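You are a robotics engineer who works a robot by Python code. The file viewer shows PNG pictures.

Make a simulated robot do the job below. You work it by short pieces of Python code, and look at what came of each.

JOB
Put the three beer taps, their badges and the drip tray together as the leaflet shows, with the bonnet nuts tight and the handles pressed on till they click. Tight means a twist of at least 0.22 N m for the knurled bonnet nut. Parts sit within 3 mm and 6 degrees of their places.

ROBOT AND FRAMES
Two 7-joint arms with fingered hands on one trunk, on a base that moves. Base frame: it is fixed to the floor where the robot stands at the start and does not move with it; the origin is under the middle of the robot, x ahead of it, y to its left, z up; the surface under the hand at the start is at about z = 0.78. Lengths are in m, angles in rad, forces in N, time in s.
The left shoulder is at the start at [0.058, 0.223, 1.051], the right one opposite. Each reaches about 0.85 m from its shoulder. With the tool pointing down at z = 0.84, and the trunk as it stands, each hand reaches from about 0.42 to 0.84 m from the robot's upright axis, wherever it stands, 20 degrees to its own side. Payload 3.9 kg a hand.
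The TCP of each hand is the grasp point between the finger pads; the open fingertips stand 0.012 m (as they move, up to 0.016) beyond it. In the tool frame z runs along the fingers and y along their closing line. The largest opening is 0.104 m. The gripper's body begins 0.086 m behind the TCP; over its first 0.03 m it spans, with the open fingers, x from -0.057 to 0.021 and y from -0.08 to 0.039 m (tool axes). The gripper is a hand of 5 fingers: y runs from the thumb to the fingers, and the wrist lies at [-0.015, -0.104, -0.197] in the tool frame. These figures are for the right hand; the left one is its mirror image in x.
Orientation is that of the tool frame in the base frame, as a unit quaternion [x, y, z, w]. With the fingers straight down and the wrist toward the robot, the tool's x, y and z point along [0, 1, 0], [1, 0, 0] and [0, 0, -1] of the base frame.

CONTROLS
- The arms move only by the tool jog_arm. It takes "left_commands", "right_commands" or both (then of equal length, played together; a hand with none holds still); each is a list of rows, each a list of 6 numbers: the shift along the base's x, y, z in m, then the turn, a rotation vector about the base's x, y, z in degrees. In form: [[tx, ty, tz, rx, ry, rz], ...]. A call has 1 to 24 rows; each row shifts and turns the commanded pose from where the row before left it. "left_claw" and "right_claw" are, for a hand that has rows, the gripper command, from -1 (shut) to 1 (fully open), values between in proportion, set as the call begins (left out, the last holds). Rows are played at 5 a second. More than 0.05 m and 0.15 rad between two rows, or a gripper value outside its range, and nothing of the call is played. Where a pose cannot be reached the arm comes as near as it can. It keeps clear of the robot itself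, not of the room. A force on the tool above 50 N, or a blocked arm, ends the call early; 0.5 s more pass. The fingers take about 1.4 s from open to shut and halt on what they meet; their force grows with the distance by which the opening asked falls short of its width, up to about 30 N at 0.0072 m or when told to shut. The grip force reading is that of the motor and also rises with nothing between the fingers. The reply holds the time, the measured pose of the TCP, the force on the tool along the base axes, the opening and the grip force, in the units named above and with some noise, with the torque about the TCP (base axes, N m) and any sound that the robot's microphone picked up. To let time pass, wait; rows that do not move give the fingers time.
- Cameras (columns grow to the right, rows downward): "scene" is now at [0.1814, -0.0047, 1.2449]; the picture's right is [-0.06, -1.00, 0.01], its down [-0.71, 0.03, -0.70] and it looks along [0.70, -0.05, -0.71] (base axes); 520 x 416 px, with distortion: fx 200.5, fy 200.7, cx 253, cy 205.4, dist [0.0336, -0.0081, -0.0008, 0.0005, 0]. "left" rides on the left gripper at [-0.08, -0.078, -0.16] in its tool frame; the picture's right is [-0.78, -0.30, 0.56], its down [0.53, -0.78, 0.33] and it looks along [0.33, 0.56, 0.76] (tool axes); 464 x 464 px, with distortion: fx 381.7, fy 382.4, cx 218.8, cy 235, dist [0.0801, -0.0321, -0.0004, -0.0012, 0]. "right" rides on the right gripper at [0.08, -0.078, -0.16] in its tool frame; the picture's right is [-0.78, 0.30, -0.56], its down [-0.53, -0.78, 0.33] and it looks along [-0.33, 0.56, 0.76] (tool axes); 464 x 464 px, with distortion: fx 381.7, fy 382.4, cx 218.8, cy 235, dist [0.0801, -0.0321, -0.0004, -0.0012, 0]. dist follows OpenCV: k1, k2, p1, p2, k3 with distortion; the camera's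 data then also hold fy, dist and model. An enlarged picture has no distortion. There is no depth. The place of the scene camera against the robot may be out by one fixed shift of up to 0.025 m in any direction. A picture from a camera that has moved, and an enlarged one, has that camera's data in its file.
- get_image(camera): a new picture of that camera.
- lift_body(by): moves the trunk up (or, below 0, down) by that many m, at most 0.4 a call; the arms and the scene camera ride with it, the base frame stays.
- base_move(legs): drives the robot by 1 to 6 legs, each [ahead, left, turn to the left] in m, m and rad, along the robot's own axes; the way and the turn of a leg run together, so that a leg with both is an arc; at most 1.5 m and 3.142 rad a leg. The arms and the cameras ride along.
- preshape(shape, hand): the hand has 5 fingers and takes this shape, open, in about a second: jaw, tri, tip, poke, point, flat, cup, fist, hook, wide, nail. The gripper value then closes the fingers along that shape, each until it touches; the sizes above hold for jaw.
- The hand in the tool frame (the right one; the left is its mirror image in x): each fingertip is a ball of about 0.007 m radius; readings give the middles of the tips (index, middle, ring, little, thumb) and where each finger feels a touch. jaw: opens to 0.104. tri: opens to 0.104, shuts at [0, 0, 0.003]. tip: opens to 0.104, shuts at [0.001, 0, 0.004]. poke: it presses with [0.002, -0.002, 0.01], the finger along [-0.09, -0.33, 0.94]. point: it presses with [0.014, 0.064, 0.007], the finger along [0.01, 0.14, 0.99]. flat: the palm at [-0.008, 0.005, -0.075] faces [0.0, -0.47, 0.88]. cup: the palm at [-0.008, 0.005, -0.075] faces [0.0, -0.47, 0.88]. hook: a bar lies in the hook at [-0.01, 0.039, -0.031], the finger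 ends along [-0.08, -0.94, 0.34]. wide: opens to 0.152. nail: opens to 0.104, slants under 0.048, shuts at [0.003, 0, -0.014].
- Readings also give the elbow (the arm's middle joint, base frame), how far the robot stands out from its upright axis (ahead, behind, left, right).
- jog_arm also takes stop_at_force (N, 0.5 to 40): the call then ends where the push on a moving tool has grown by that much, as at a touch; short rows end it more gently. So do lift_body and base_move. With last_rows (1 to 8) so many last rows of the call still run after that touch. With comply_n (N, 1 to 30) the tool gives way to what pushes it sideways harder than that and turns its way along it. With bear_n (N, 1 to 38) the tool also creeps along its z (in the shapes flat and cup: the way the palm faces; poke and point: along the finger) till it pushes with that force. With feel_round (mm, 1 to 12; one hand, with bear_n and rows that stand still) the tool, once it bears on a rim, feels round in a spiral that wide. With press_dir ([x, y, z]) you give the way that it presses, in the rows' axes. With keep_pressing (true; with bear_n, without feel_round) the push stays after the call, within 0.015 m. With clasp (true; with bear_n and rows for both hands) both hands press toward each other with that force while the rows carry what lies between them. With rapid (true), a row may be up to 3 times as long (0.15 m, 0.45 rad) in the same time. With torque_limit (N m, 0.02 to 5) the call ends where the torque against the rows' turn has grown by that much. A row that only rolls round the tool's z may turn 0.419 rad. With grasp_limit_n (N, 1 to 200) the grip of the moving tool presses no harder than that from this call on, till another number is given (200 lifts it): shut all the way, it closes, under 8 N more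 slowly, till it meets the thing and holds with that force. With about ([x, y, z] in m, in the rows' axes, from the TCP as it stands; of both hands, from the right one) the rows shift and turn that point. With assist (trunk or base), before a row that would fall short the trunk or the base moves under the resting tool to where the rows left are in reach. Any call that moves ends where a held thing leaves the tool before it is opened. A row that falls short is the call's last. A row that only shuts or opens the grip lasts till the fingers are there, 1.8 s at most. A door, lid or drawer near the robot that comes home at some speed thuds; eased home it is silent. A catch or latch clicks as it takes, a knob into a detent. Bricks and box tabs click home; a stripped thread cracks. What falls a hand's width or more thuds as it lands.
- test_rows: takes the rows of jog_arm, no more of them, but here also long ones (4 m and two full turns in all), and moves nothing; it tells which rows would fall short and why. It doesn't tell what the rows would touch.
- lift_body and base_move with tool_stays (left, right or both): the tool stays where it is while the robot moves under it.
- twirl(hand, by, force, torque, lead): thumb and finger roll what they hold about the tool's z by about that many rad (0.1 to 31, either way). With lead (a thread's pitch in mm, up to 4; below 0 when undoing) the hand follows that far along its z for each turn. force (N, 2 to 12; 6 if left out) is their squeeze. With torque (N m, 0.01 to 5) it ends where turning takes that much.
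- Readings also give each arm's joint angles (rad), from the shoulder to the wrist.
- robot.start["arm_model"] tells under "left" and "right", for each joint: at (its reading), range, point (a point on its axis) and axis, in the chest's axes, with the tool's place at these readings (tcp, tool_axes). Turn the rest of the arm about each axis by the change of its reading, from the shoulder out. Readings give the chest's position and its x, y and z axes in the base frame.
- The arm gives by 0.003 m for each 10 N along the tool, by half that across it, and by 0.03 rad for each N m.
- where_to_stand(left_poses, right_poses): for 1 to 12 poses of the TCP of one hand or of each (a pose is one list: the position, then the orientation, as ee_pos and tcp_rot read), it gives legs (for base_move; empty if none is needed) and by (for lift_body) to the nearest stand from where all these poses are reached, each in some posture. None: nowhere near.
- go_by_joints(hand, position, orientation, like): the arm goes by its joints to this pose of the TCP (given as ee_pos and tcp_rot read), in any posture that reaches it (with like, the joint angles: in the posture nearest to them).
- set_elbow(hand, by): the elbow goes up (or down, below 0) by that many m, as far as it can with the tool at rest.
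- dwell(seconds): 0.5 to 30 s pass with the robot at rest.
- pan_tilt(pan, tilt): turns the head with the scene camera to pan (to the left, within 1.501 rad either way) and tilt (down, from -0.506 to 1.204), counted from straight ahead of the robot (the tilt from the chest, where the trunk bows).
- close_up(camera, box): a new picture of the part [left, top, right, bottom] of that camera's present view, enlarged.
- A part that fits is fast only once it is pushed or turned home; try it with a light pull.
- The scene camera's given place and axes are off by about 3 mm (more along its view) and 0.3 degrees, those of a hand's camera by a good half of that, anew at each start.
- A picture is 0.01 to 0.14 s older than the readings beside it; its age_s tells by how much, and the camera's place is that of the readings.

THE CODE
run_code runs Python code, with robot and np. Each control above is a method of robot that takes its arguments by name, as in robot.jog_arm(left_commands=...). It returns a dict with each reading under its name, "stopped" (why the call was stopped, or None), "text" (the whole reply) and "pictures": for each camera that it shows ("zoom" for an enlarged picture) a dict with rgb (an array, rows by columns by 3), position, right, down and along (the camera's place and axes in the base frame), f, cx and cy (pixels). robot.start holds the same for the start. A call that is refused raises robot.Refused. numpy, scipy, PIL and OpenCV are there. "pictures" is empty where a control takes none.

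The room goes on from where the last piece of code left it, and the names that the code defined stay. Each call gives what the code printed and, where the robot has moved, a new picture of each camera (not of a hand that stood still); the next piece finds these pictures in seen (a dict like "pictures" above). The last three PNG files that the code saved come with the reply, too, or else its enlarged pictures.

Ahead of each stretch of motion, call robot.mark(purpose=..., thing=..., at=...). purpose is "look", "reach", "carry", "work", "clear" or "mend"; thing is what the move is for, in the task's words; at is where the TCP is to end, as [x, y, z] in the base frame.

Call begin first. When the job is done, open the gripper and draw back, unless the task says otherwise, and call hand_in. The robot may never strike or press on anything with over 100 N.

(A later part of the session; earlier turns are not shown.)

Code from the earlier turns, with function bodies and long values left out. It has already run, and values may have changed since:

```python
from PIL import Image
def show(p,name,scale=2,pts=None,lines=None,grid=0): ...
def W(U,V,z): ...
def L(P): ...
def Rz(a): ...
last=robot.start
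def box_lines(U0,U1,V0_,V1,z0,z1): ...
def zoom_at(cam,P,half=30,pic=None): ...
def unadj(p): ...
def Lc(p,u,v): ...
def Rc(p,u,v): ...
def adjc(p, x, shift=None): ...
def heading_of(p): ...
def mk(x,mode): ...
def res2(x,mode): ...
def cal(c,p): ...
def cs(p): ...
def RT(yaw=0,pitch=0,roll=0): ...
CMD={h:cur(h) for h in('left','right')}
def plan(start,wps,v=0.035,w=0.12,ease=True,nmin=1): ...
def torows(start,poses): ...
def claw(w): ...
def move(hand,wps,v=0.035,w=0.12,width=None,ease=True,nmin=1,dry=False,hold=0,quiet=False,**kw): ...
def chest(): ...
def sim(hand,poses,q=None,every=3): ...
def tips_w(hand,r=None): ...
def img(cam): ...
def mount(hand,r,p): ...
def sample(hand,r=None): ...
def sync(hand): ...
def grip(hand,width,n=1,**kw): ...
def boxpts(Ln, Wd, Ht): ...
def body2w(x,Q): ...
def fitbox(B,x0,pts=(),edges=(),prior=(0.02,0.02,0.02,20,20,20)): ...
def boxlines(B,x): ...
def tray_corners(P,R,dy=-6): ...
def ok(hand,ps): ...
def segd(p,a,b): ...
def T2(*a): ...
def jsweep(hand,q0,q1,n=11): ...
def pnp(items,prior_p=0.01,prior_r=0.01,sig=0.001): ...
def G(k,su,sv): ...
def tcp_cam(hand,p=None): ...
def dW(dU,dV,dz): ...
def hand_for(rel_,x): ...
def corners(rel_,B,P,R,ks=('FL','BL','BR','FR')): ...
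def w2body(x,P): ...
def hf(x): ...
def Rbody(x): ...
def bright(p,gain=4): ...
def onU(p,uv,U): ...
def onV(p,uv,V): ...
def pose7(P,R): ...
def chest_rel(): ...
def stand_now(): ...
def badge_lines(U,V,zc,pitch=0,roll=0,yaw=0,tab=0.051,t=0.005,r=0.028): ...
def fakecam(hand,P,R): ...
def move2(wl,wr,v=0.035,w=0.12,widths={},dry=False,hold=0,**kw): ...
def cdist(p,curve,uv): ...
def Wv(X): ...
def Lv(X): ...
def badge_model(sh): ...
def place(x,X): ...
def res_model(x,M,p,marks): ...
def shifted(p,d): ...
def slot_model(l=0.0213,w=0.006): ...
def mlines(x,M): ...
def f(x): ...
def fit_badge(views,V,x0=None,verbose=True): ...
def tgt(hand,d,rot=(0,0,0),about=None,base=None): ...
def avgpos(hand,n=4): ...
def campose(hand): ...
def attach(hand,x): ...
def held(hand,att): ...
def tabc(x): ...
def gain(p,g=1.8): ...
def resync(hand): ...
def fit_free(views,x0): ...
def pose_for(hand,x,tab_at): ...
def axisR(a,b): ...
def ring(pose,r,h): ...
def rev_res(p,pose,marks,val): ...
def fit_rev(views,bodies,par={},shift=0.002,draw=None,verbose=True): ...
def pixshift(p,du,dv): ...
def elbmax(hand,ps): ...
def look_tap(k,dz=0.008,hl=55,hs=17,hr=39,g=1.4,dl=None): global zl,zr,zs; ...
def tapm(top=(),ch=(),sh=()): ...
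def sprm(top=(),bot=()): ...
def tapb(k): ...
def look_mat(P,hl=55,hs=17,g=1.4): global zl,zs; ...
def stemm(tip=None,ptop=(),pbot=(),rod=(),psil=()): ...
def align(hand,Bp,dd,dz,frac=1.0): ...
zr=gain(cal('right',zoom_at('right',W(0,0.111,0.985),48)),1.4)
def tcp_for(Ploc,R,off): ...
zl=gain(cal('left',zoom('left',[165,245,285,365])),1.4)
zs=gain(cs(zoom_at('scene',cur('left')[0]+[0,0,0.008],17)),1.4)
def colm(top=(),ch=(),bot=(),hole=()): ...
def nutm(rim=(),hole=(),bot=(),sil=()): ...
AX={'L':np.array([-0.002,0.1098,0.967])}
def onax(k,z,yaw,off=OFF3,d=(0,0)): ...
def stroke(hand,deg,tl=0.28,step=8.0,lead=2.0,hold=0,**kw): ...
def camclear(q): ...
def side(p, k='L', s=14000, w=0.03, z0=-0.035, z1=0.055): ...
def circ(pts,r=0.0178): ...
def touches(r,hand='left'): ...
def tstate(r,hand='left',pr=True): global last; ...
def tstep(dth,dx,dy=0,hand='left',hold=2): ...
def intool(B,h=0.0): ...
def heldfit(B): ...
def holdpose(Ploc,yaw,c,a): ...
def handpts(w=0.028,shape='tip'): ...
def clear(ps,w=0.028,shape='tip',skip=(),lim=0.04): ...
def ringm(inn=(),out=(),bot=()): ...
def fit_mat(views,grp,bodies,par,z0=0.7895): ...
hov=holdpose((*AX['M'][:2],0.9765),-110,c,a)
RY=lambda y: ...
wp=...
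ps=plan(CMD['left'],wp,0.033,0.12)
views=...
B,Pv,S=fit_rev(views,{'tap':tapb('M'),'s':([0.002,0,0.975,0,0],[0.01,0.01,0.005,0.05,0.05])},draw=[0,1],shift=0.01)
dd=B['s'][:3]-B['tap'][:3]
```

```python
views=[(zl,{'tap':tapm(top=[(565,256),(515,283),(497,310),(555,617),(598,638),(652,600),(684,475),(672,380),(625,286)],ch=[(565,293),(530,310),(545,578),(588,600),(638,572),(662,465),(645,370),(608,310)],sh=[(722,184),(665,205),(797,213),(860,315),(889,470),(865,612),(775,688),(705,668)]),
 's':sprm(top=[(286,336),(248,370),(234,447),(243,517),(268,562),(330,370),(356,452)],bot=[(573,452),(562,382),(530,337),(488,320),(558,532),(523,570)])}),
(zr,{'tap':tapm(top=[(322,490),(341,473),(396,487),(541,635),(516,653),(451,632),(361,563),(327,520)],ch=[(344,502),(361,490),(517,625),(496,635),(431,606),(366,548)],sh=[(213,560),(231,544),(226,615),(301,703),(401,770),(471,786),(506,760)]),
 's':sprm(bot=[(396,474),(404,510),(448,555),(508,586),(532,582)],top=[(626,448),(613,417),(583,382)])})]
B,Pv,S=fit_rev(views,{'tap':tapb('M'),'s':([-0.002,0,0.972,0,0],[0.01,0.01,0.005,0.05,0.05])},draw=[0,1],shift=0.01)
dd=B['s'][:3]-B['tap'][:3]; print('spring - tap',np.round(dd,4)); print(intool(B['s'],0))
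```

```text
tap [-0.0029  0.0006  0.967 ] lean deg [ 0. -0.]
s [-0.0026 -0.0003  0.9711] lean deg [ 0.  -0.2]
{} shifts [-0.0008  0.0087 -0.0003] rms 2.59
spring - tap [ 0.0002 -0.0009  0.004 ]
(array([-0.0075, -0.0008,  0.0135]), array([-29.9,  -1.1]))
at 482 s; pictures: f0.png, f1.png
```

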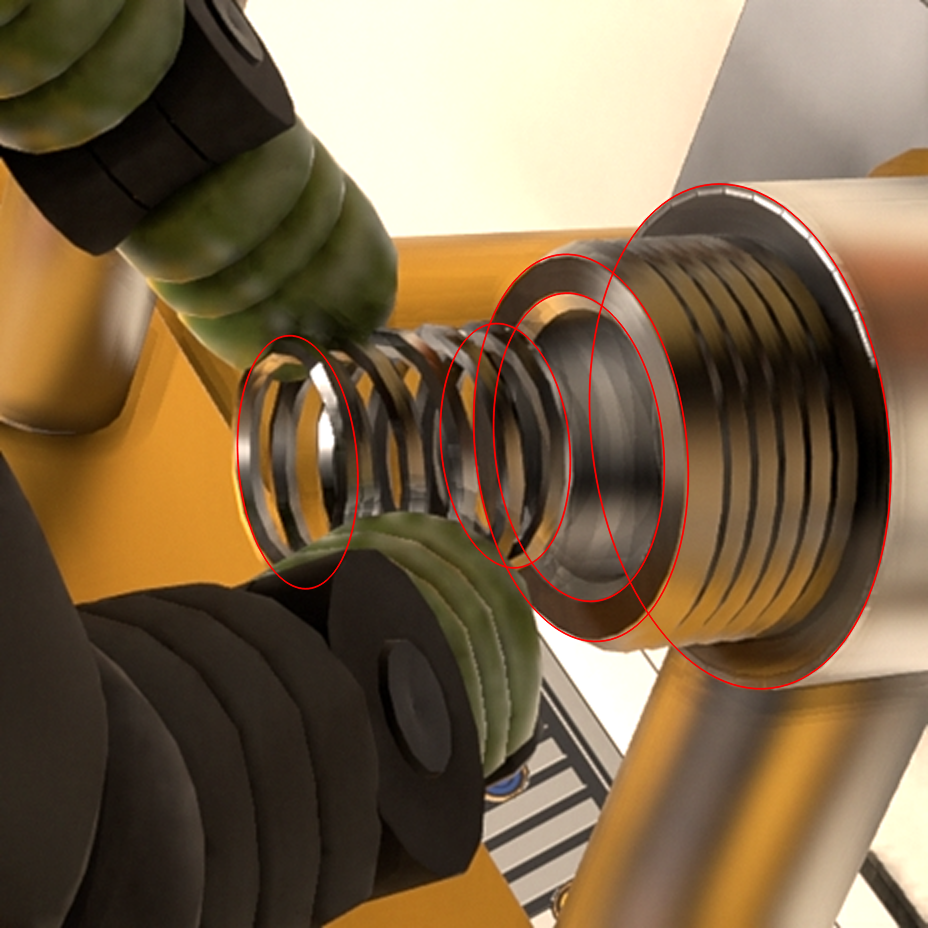

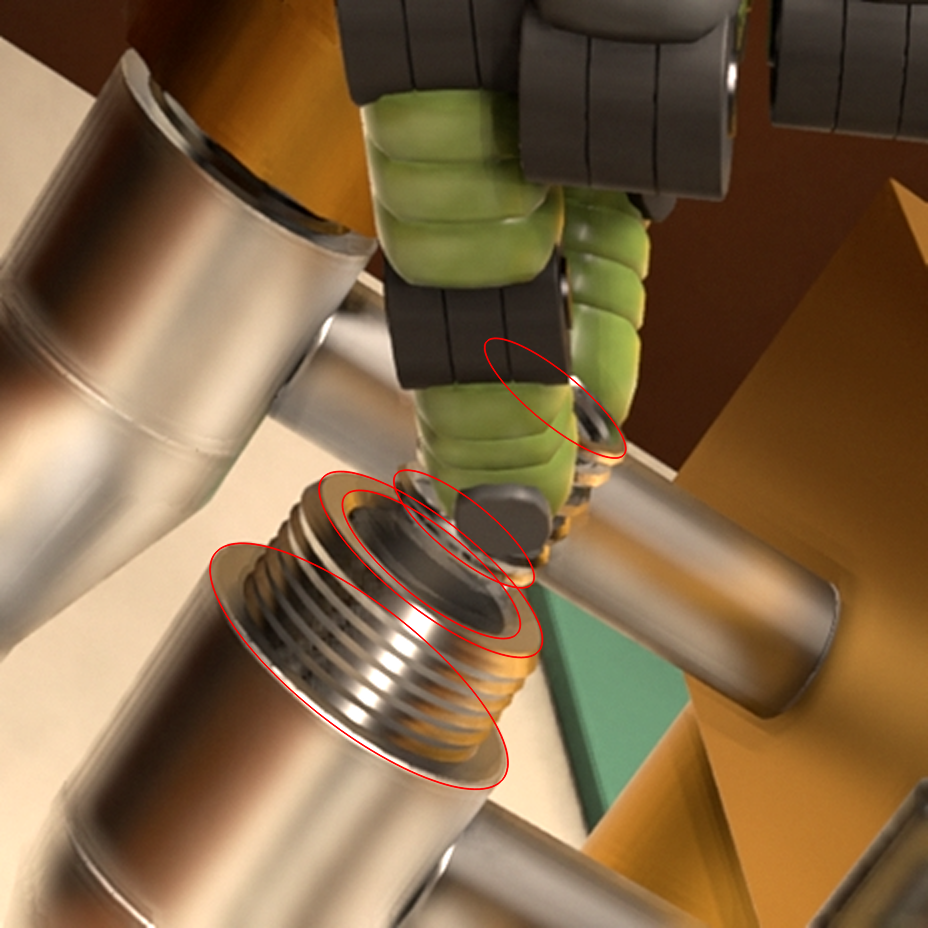

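```python
r=move('left',[tgt('left',(-0.0002,0.0008,-0.003)),tgt('left',(-0.0002,0.0008,-0.008))],v=0.002,ease=False,stop_at_force=2)
look_tap('M',dz=0.004,hl=55,hs=17,hr=39)
Image.fromarray(side(zr,'M',s=28000,w=0.025,z0=-0.02,z1=0.03)).save('zs.png')
```

```text
t=483.2 stop=None
 left UVz=[-0.0037  0.0007  0.9777] zaxis=[ 0.485 -0.195 -0.853] yaw=-110.6 F=[ 0.3 -0.3  0. ] T=[ 0.01 -0.    0.  ] w=0.0096 gf=2.3 q=[ 1.47  0.42 -1.67  2.35  0.81 -0.89  0.04]
  | left_touch: [[0.0002, 0.0062, 0.0042], -, -, -, [0.0, -0.0083, 0.0034]]
  | left joints allow a turn about the tool's z of: [2.618, -1.222]
  meas-cmd [-0.0003 -0.0007 -0.    ] 0.37
at 483 s; pictures: scene, left, zl.png, zr.png, zs.png
```

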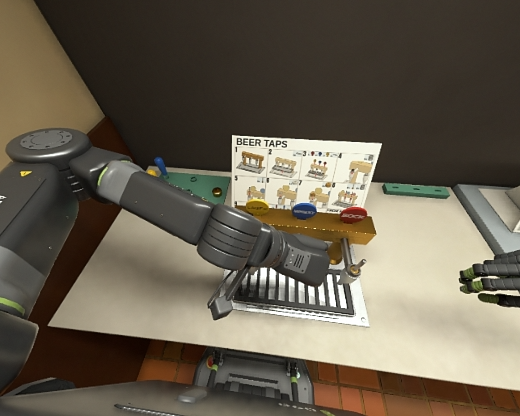

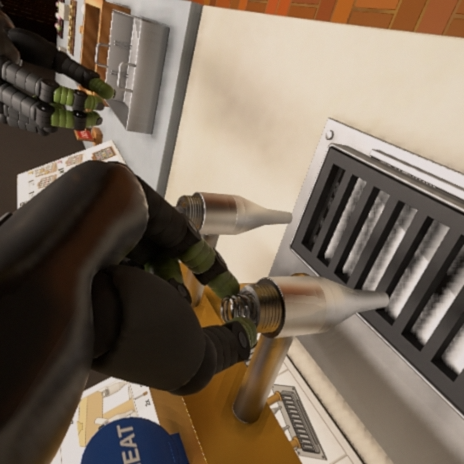

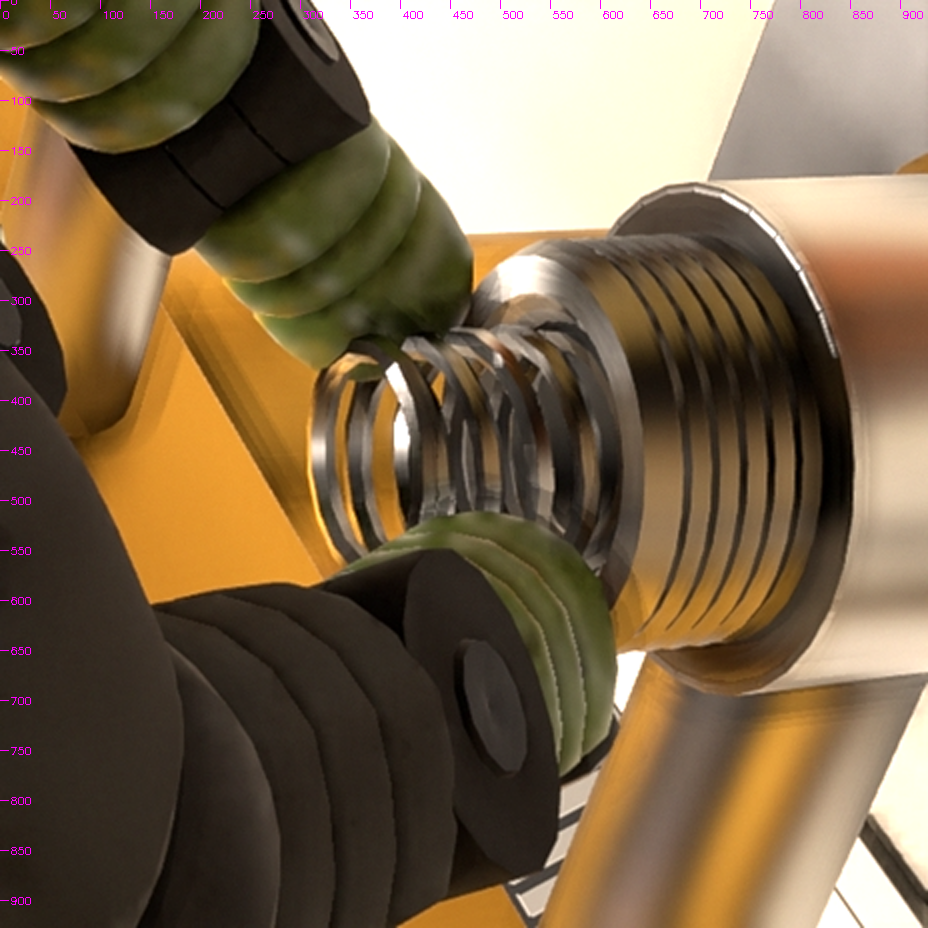

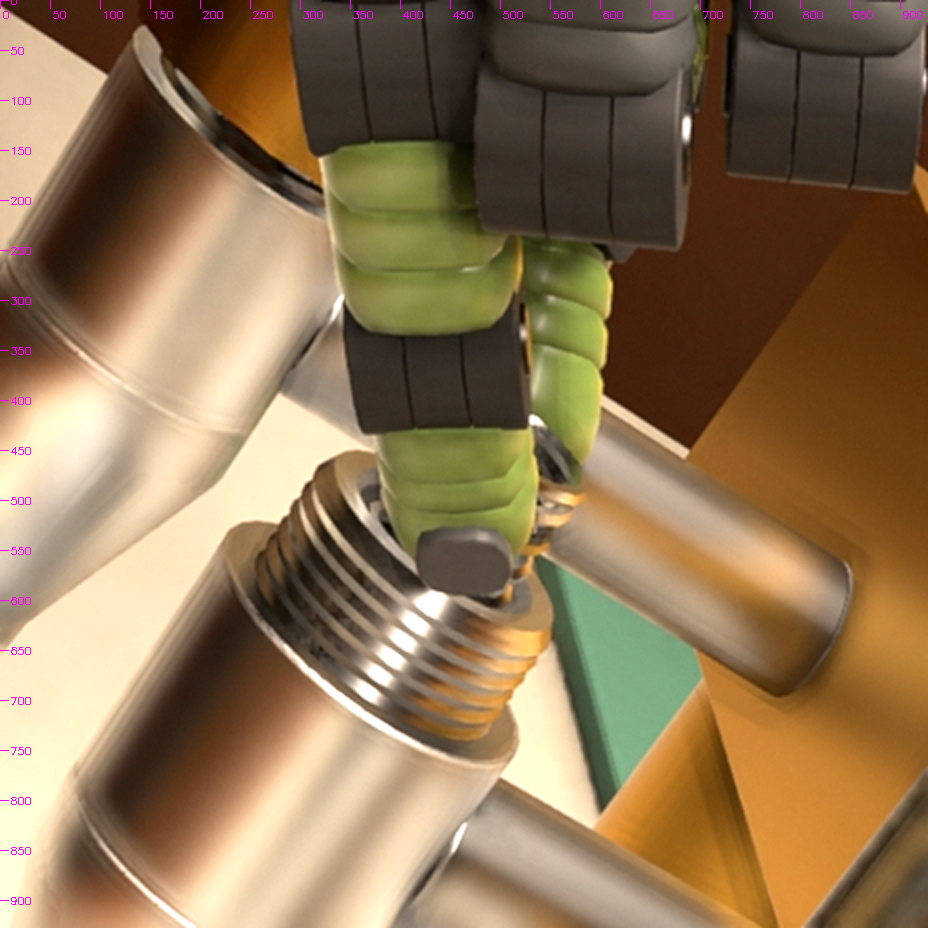

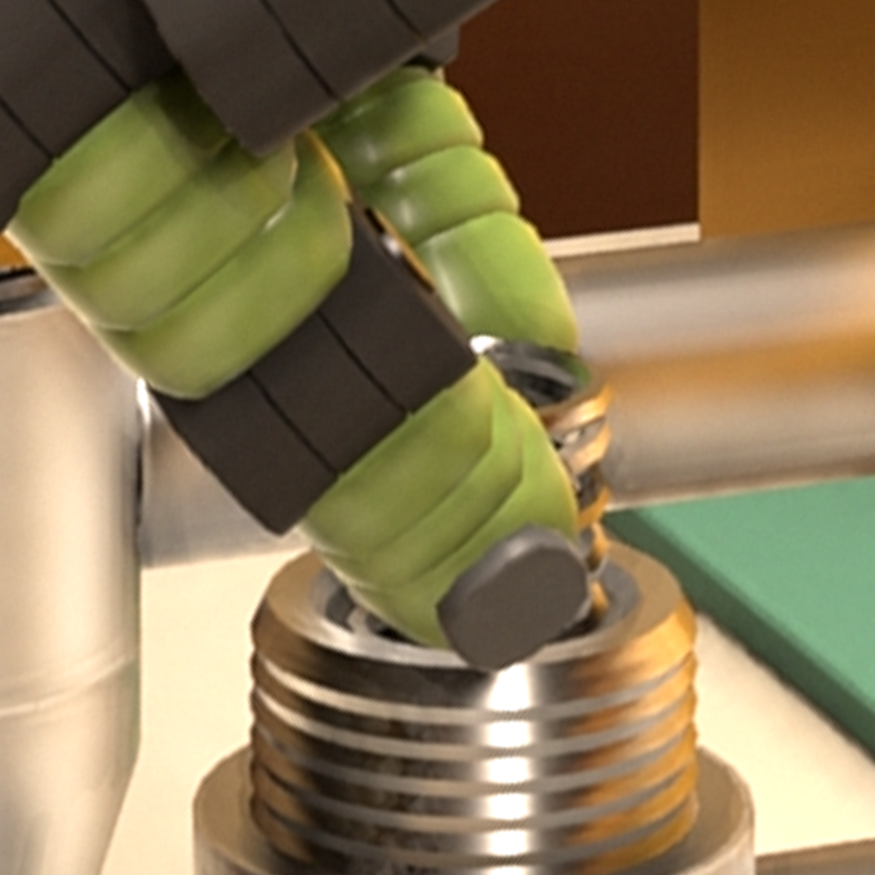

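```python
robot.mark(purpose='clear',thing='spring',at=list(map(float,W(0.015,0.02,1.035))))
r=grip('left',0.022,n=2,grasp_limit_n=5)
zz=gain(cal('left',zoom_at('left',W(*AX['M']),55)),1.4); show(zz,'a.png',1)
S3=(0.245,0.4036); PINC=np.array([-0.0012,-0.0003,0.0035])
RS=RT(-25)
wp=[(CMD['left'][0]+[0,0,0.02],CMD['left'][1]),(W(0.018,0.025,1.035),RT(-104,0,24)),(W(0.05,0.11,1.062),RT(-88,0,12)),(W(0.085,0.20,1.055),RT(-68,0,3)),(W(0.16,0.30,1.0),RT(-45)),(W(0.225,0.38,0.93),RT(-28)),(tcp_for((*S3,0.88),RS,PINC),RS)]
ps=plan(CMD['left'],wp,0.033,0.12); print(len(ps),clear(ps,w=0.022))
go=ok('left',ps) and elbmax('left',ps)<0.605; print(go)
```

```text
t=484.7 stop=None
 left UVz=[-0.0039  0.0006  0.978 ] zaxis=[ 0.485 -0.195 -0.853] yaw=-110.6 F=[ 1.   0.6 -0.5] T=[ 0.02 -0.01  0.  ] w=0.0215 gf=0.2 q=[ 1.47  0.42 -1.67  2.35  0.81 -0.89  0.04]
  | left_mean force: [0.02, -0.03, 0.03]
  | right_mean force: [0.09, 0.18, 0.1]
  | left joints allow a turn about the tool's z of: [2.618, -1.222]
20 {'S3': (0.015, 'thumb', 19), 'rodL': (0.036, 'thumb', 0), 'bY': (0.014, 'index', 6)}
elbow V max 0.599 (worst posture 0.599)
True
at 485 s; pictures: scene, left, a.png
```

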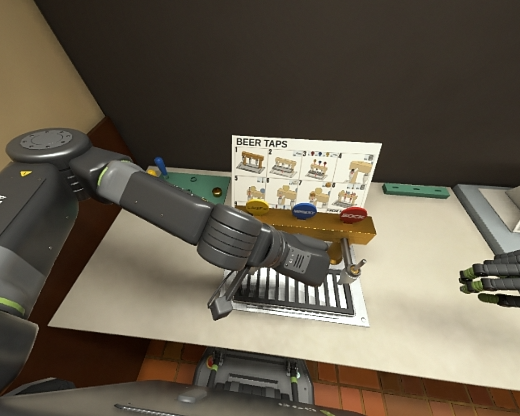

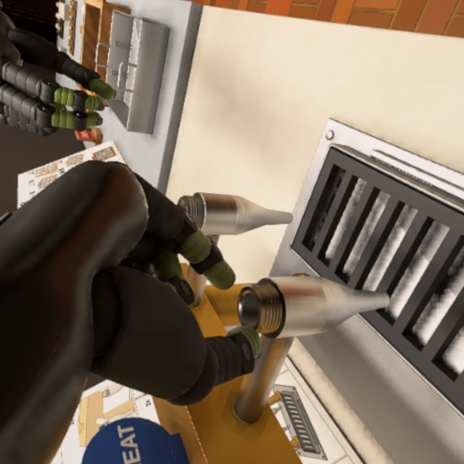

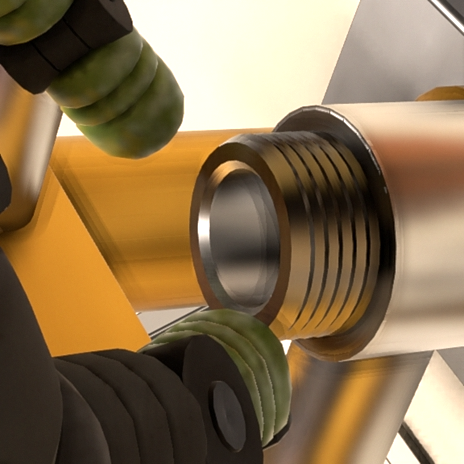

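```python
RS=RT(-15)
wp=[(CMD['left'][0]+[0,0,0.02],CMD['left'][1]),(W(0.018,0.025,1.037),RT(-104,0,24)),(W(0.05,0.11,1.066),RT(-86,0,12)),(W(0.095,0.20,1.06),RT(-62,0,3)),(W(0.175,0.295,1.0),RT(-36)),(W(0.232,0.378,0.93),RT(-18)),(tcp_for((*S3,0.879),RS,PINC),RS)]
ps=plan(CMD['left'],wp,0.033,0.12); print(len(ps),clear(ps,w=0.022))
if ok('left',ps) and elbmax('left',ps)<0.605:
    robot.mark(purpose='reach',thing='stem',at=list(map(float,W(*S3,0.8535))))
    r=move('left',wp,v=0.033)
    look_mat((*S3,0.832),hl=70,hs=24)
```

```text
21 {'S3': (0.014, 'thumb', 20), 'rodL': (0.036, 'thumb', 0), 'bY': (0.015, 'index', 7)}
elbow V max 0.593 (worst posture 0.593)
t=489.5 stop=None
 left UVz=[0.2447 0.4049 0.8804] zaxis=[ 0.003  0.002 -1.   ] yaw=-15.2 F=[ 0.1  0.2 -0.1] T=[0.02 0.01 0.04] w=0.0216 gf=0.0 q=[ 1.36  1.11 -1.66  1.68  1.12 -0.7   0.51]
  | left joints allow a turn about the tool's z of: [2.269, -2.967]
  meas-cmd [-0.0009  0.0002 -0.0021] 0.29
at 489 s; pictures: scene, left, zl.png, zs.png
```

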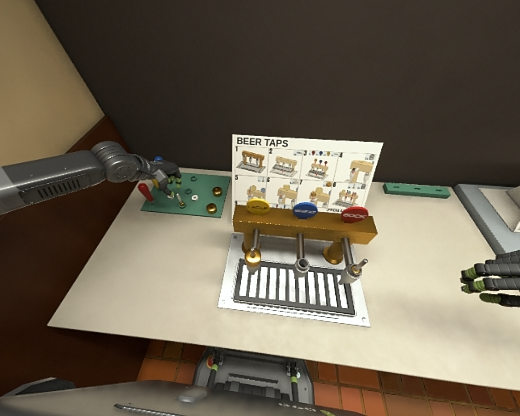

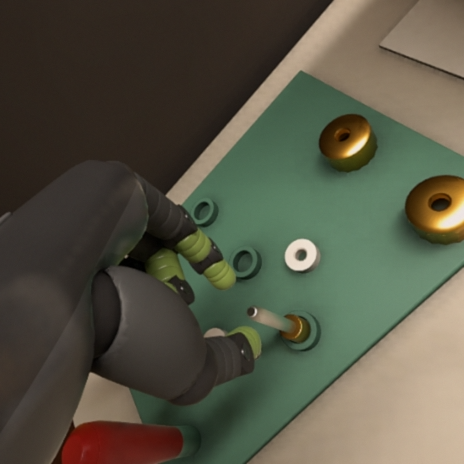

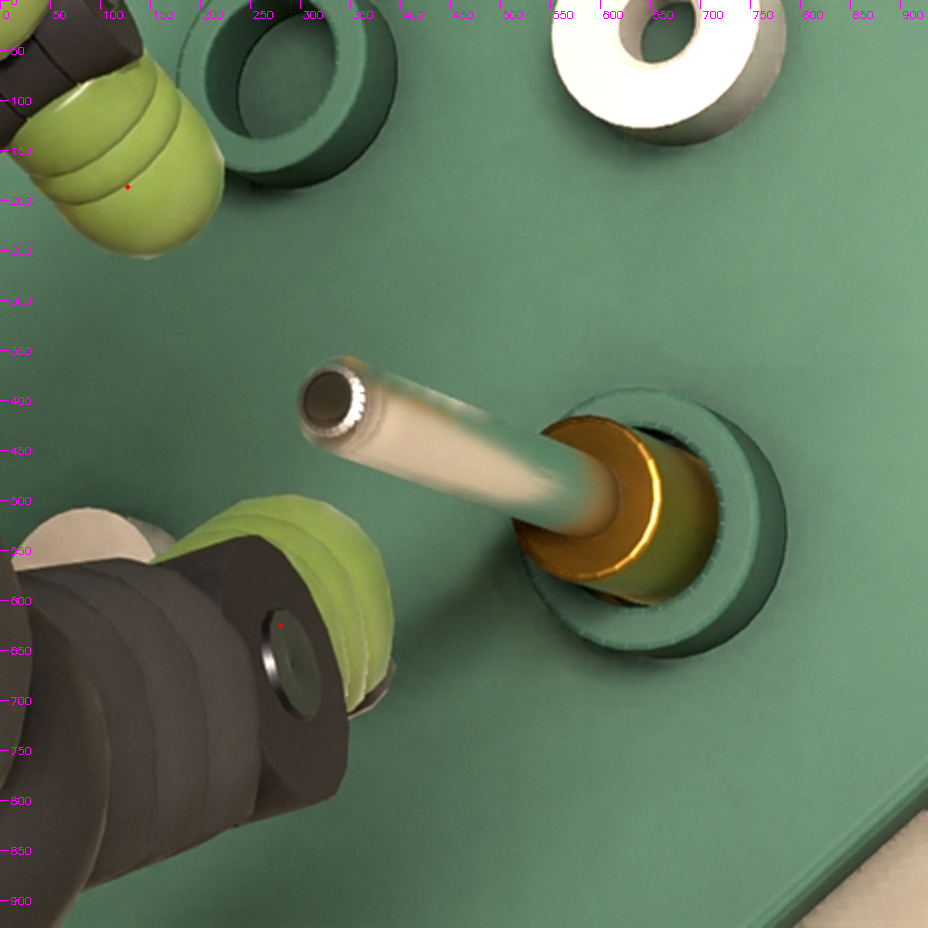

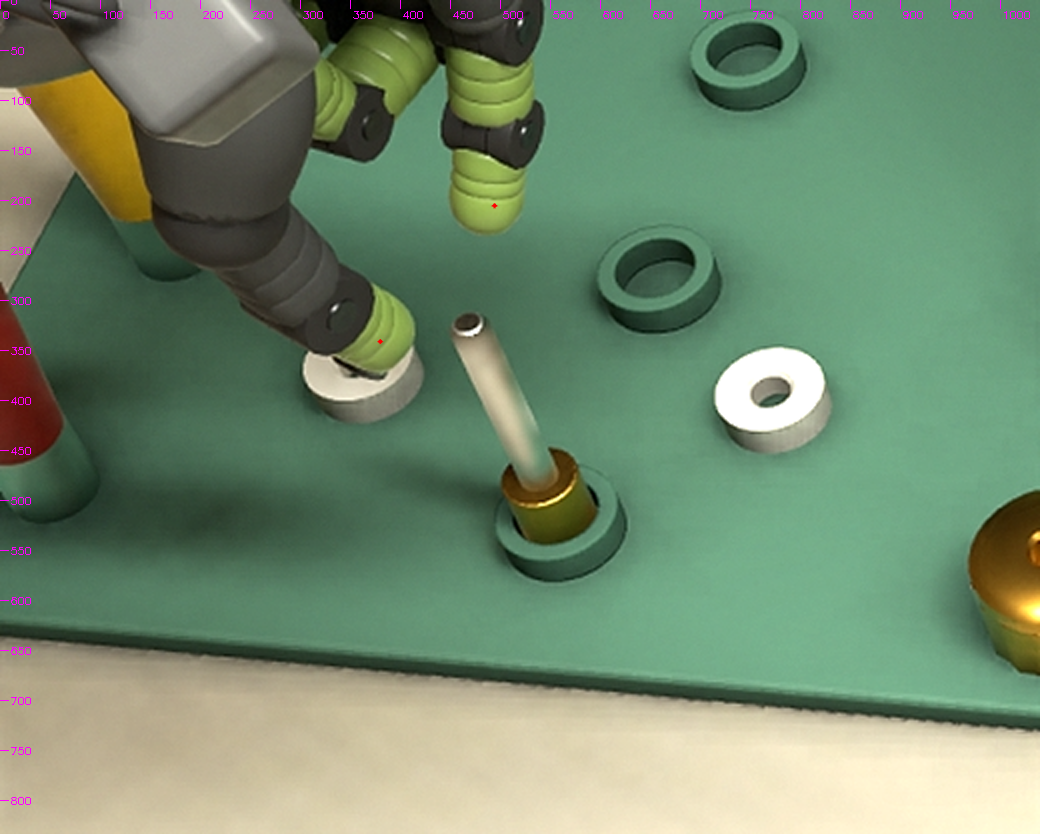

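```python
views=[(zl,{'s':stemm(tip=(327,400),ptop=[(590,415),(640,436),(661,495),(642,551),(585,581),(535,563),(550,425)],rod=[(420,384),(500,420),(400,471),(490,503)])}),
(zs,{'s':stemm(tip=(469,322),ptop=[(501,481),(537,508),(579,472),(560,449)],rod=[(474,385),(505,452),(512,372),(545,440)])})]
B,Pv,S=fit_rev(views,{'s':([*S3,0.7895,0,0],[0.01,0.01,0.0002,0.003,0.003])})
P,R=tcp_cam('left'); Pt=L(P); top=B['s'][:3]+axisR(*B['s'][3:])[:,2]*0.060
d=top[:2]-L(P+R@PINC)[:2]; print('tcp',Pt,'d',np.round(d,4),'cmd',L(CMD['left'][0]))
dz=0.8532-Pt[2]
r=move('left',[tgt('left',(d[0]*0.8,d[1]*0.8,-0.01)),tgt('left',(d[0],d[1],dz))],v=0.007,stop_at_force=3)
look_mat((*S3,0.845),hl=55,hs=17)
```

```text
s [0.2466 0.402  0.7896] lean deg [-0.2 -0.1]
{} shifts [-0.0003 -0.0028 -0.0008] rms 2.54
tcp [0.2447 0.4042 0.8816] d [ 0.0022 -0.0012] cmd [0.2456 0.4047 0.8825]
t=491.3 stop=None
 left UVz=[0.2466 0.4035 0.8534] zaxis=[ 0.003  0.002 -1.   ] yaw=-15.2 F=[0.  0.1 0.7] T=[-0.02  0.    0.  ] w=0.0216 gf=0.0 q=[ 1.31  1.07 -1.68  1.62  1.08 -0.63  0.53]
  | left joints allow a turn about the tool's z of: [0.175, -3.142]
  meas-cmd [-0.0013  0.     -0.0007] 0.29
at 491 s; pictures: scene, left, zl.png, zs.png
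```

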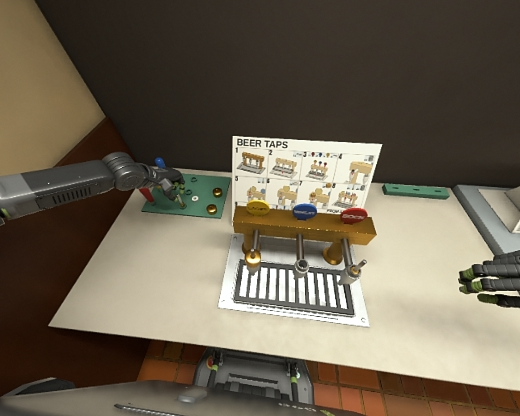

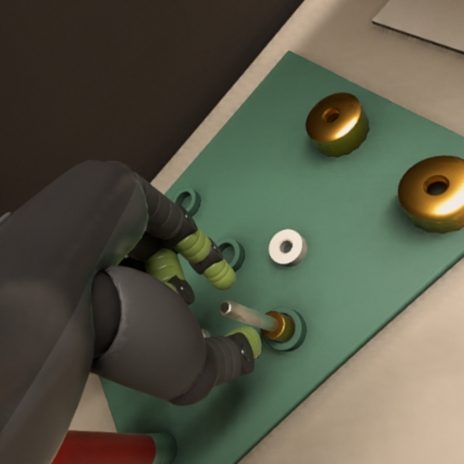

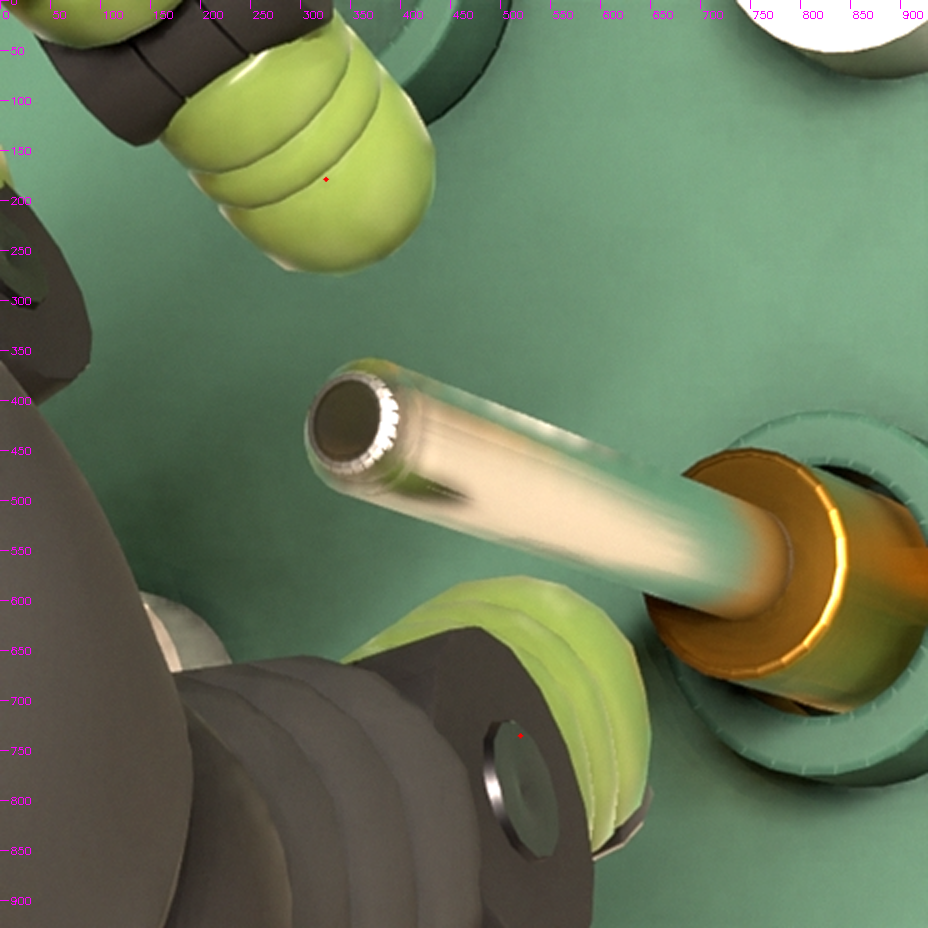

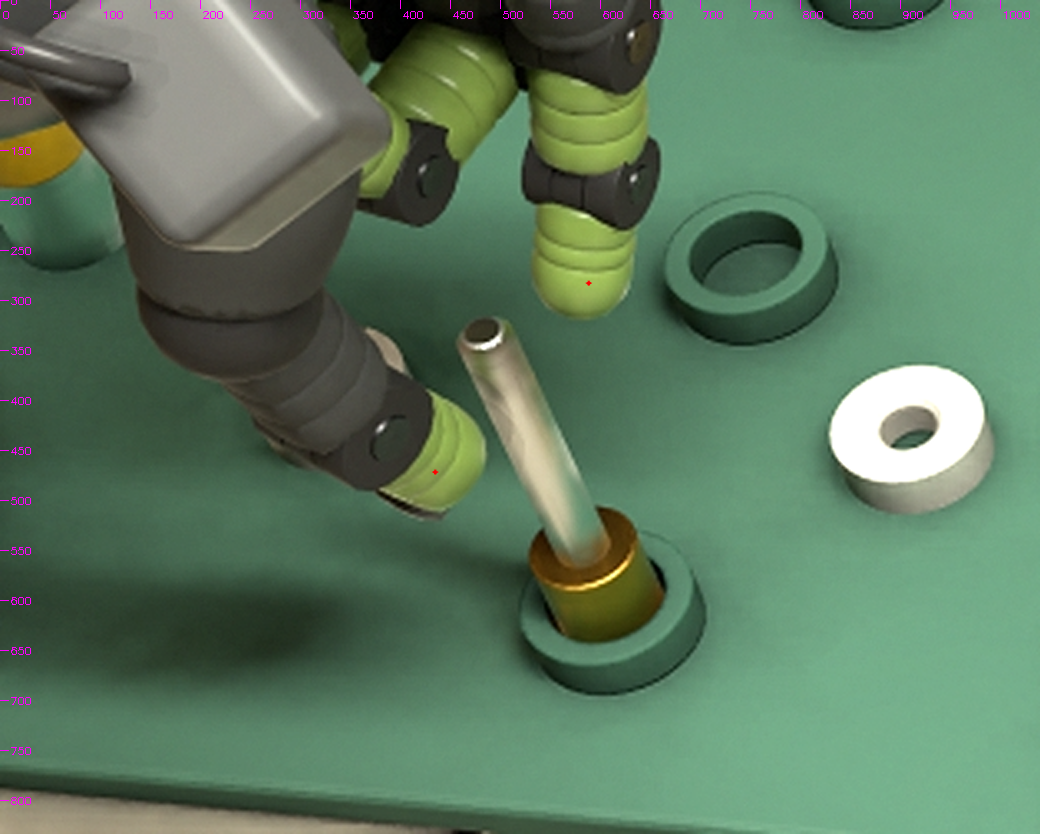

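```python
r=move('left',[tgt('left',(-0.0002,-0.0008,0))],ease=False,width=0,hold=5,grasp_limit_n=5)
tc=np.array(touches(r)); tp=np.array(last['left_fingertips'])[[0,4]]; print(tc,tp)
if len(tc)==2 and abs((tc[:,0]-tp[:,0]).mean())<0.0013:
    robot.mark(purpose='carry',thing='stem',at=list(map(float,W(*AX['M'][:2],1.006))))
    r=move('left',[tgt('left',(0,0,0.012)),tgt('left',(0,0,0.03))],v=0.008)
Pt=L(tcp_cam('left')[0]); look_mat((Pt[0],Pt[1],Pt[2]-0.025),hl=70,hs=20)
```

```text
t=493.5 stop=None
 left UVz=[0.247  0.4026 0.8532] zaxis=[ 0.003  0.002 -1.   ] yaw=-15.2 F=[ 0.4  0.7 -0.3] T=[-0.04 -0.    0.  ] w=0.0027 gf=4.9 q=[ 1.31  1.07 -1.68  1.62  1.08 -0.63  0.54]
  | left_mean force: [-0.04, 0.08, 0.06]
  | left_touch: [[0.0002, 0.0023, 0.0035], -, -, -, [-0.0003, -0.0066, 0.0029]]
  | right_mean force: [0.07, -0.15, 0.03]
  | left joints allow a turn about the tool's z of: [0.175, -3.142]
  meas-cmd [-0.0006 -0.0001 -0.0009] 0.29
[[ 0.0002  0.0023  0.0035]
 [-0.0003 -0.0066  0.0029]] [[-0.0011  0.0075  0.0042]
 [ 0.0003 -0.0119  0.0024]]
t=495.0 stop=None
 left UVz=[0.2476 0.403  0.8839] zaxis=[ 0.003  0.002 -1.   ] yaw=-15.2 F=[ 0.   1.  -0.5] T=[-0.01 -0.02  0.02] w=0.0027 gf=4.8 q=[ 1.36  1.1  -1.65  1.67  1.13 -0.7   0.5 ]
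  | left_touch: [[-0.0001, 0.0021, 0.0044], -, -, -, [0.0, -0.0061, 0.0036]]
  | left joints allow a turn about the tool's z of: [2.094, -3.316]
  meas-cmd [-0.      0.0003 -0.0002] 0.29
at 495 s; pictures: scene, left, zl.png, zs.png
```

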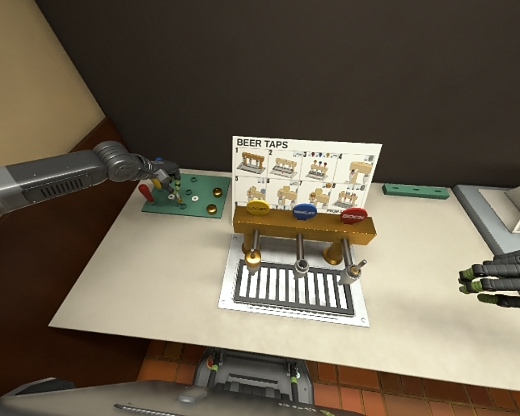

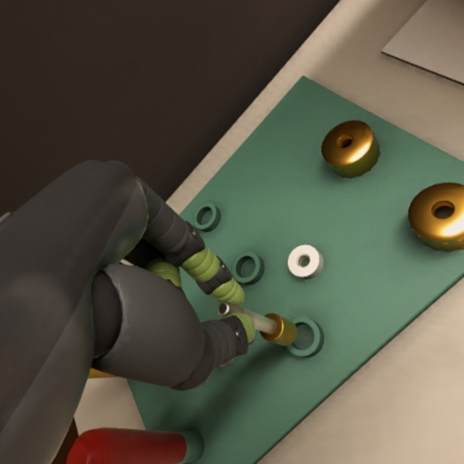

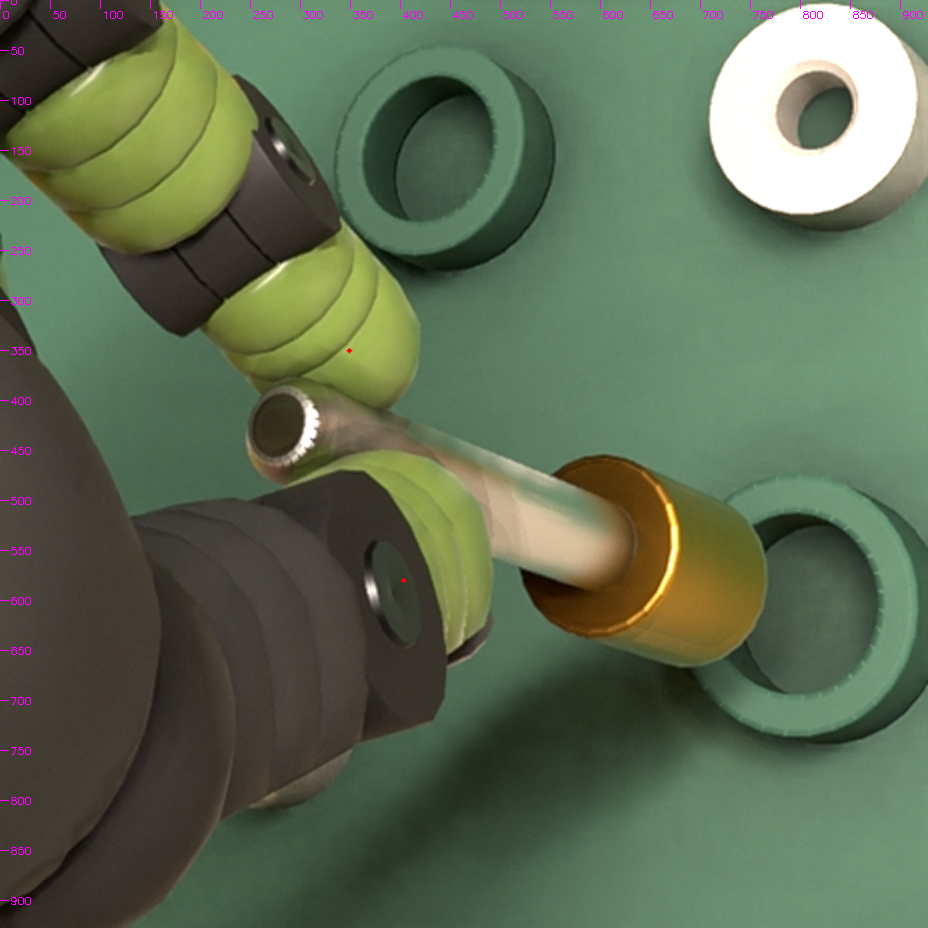

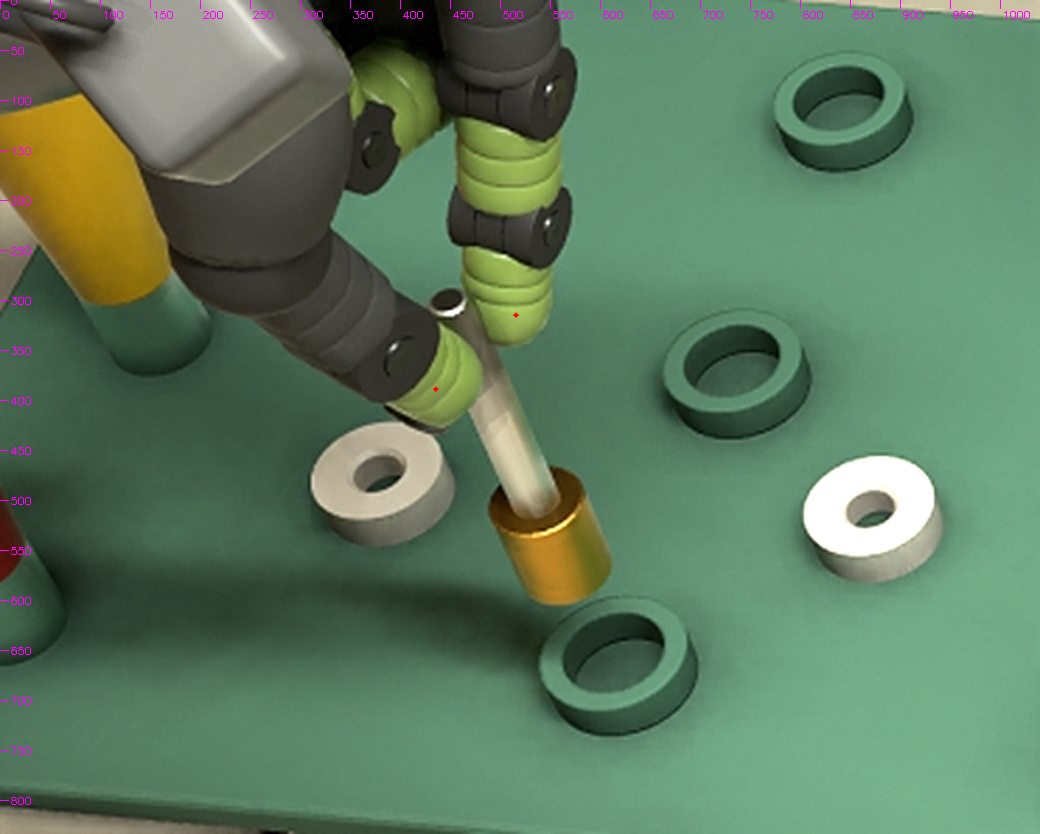

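```python
views=[(zl,{'s':stemm(tip=(278,425),ptop=[(605,456),(655,477),(679,538),(657,603),(598,637),(548,622),(523,575),(565,467)],pbot=[(767,575),(757,535),(747,635),(695,666)],rod=[(430,429),(530,469),(500,557),(560,580)])}),
(zs,{'s':stemm(tip=(447,298),ptop=[(489,508),(528,535),(585,490),(568,468)],pbot=[(612,562),(560,604),(592,592),(527,590)],rod=[(478,425),(500,482),(518,395),(545,462)])})]
B,Pv,S=fit_rev(views,{'s':([Pt[0],Pt[1],Pt[2]-0.0632,0,0],[0.01,0.01,0.0002,0.1,0.1])}); c,a=heldfit(B['s']); print(np.round(c,4),np.round(np.degrees(a[:2]),1), intool(B['s'],0.06))
AX['M']=np.array([-0.0022,0.0006,0.967])
hov=holdpose((*AX['M'][:2],0.9735),-70,c,a); print(L(hov[0]))
wp=[(W(0.24,0.385,0.935),RT(-17)),(W(0.195,0.31,1.005),RT(-33)),(W(0.125,0.235,1.056),RT(-52)),(W(0.06,0.16,1.068),RT(-66)),(W(0.035,0.065,1.066),hov[1]),(W(0.006,0.012,1.054),hov[1]),hov]
ps=plan(CMD['left'],wp,0.032,0.12); print(len(ps),clear(ps,0.004))
if ok('left',ps) and elbmax('left',ps)<0.605:
    r=move('left',wp,v=0.032)
    look_tap('M',dz=0.02,hl=75,hs=25,hr=55,dl=0.03)
```

```text
s [0.2448 0.4038 0.8236] lean deg [ 0.9 -0.4]
{} shifts [-0.     -0.0009  0.0003] rms 2.27
[-0.0007 -0.0032  0.063 ] [ 0.1 -1.1] (array([-0.0008, -0.002 ,  0.003 ]), array([ 0.1, -1.1]))
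[-0.0008 -0.001   1.0366]
20 {'S3': (0.026, 'thumb', 0), 'bY': (0.025, 'index', 13)}
elbow V max 0.594 (worst posture 0.594)
t=499.5 stop=None
 left UVz=[-0.0012 -0.0025  1.0353] zaxis=[ 0.004 -0.022 -1.   ] yaw=-70.1 F=[ 0.2 -0.   0. ] T=[-0.01  0.    0.  ] w=0.0032 gf=5.3 q=[ 1.7   0.35 -1.57  2.23  1.22 -1.02  0.79]
  | left_touch: [[-0.0004, 0.0018, 0.0033], -, -, -, [0.0002, -0.0055, 0.0033]]
  | left joints allow a turn about the tool's z of: [3.665, -2.269]
  meas-cmd [-0.0005 -0.0016 -0.0013] 0.21
at 500 s; pictures: scene, left, zl.png, zs.png, zr.png
```

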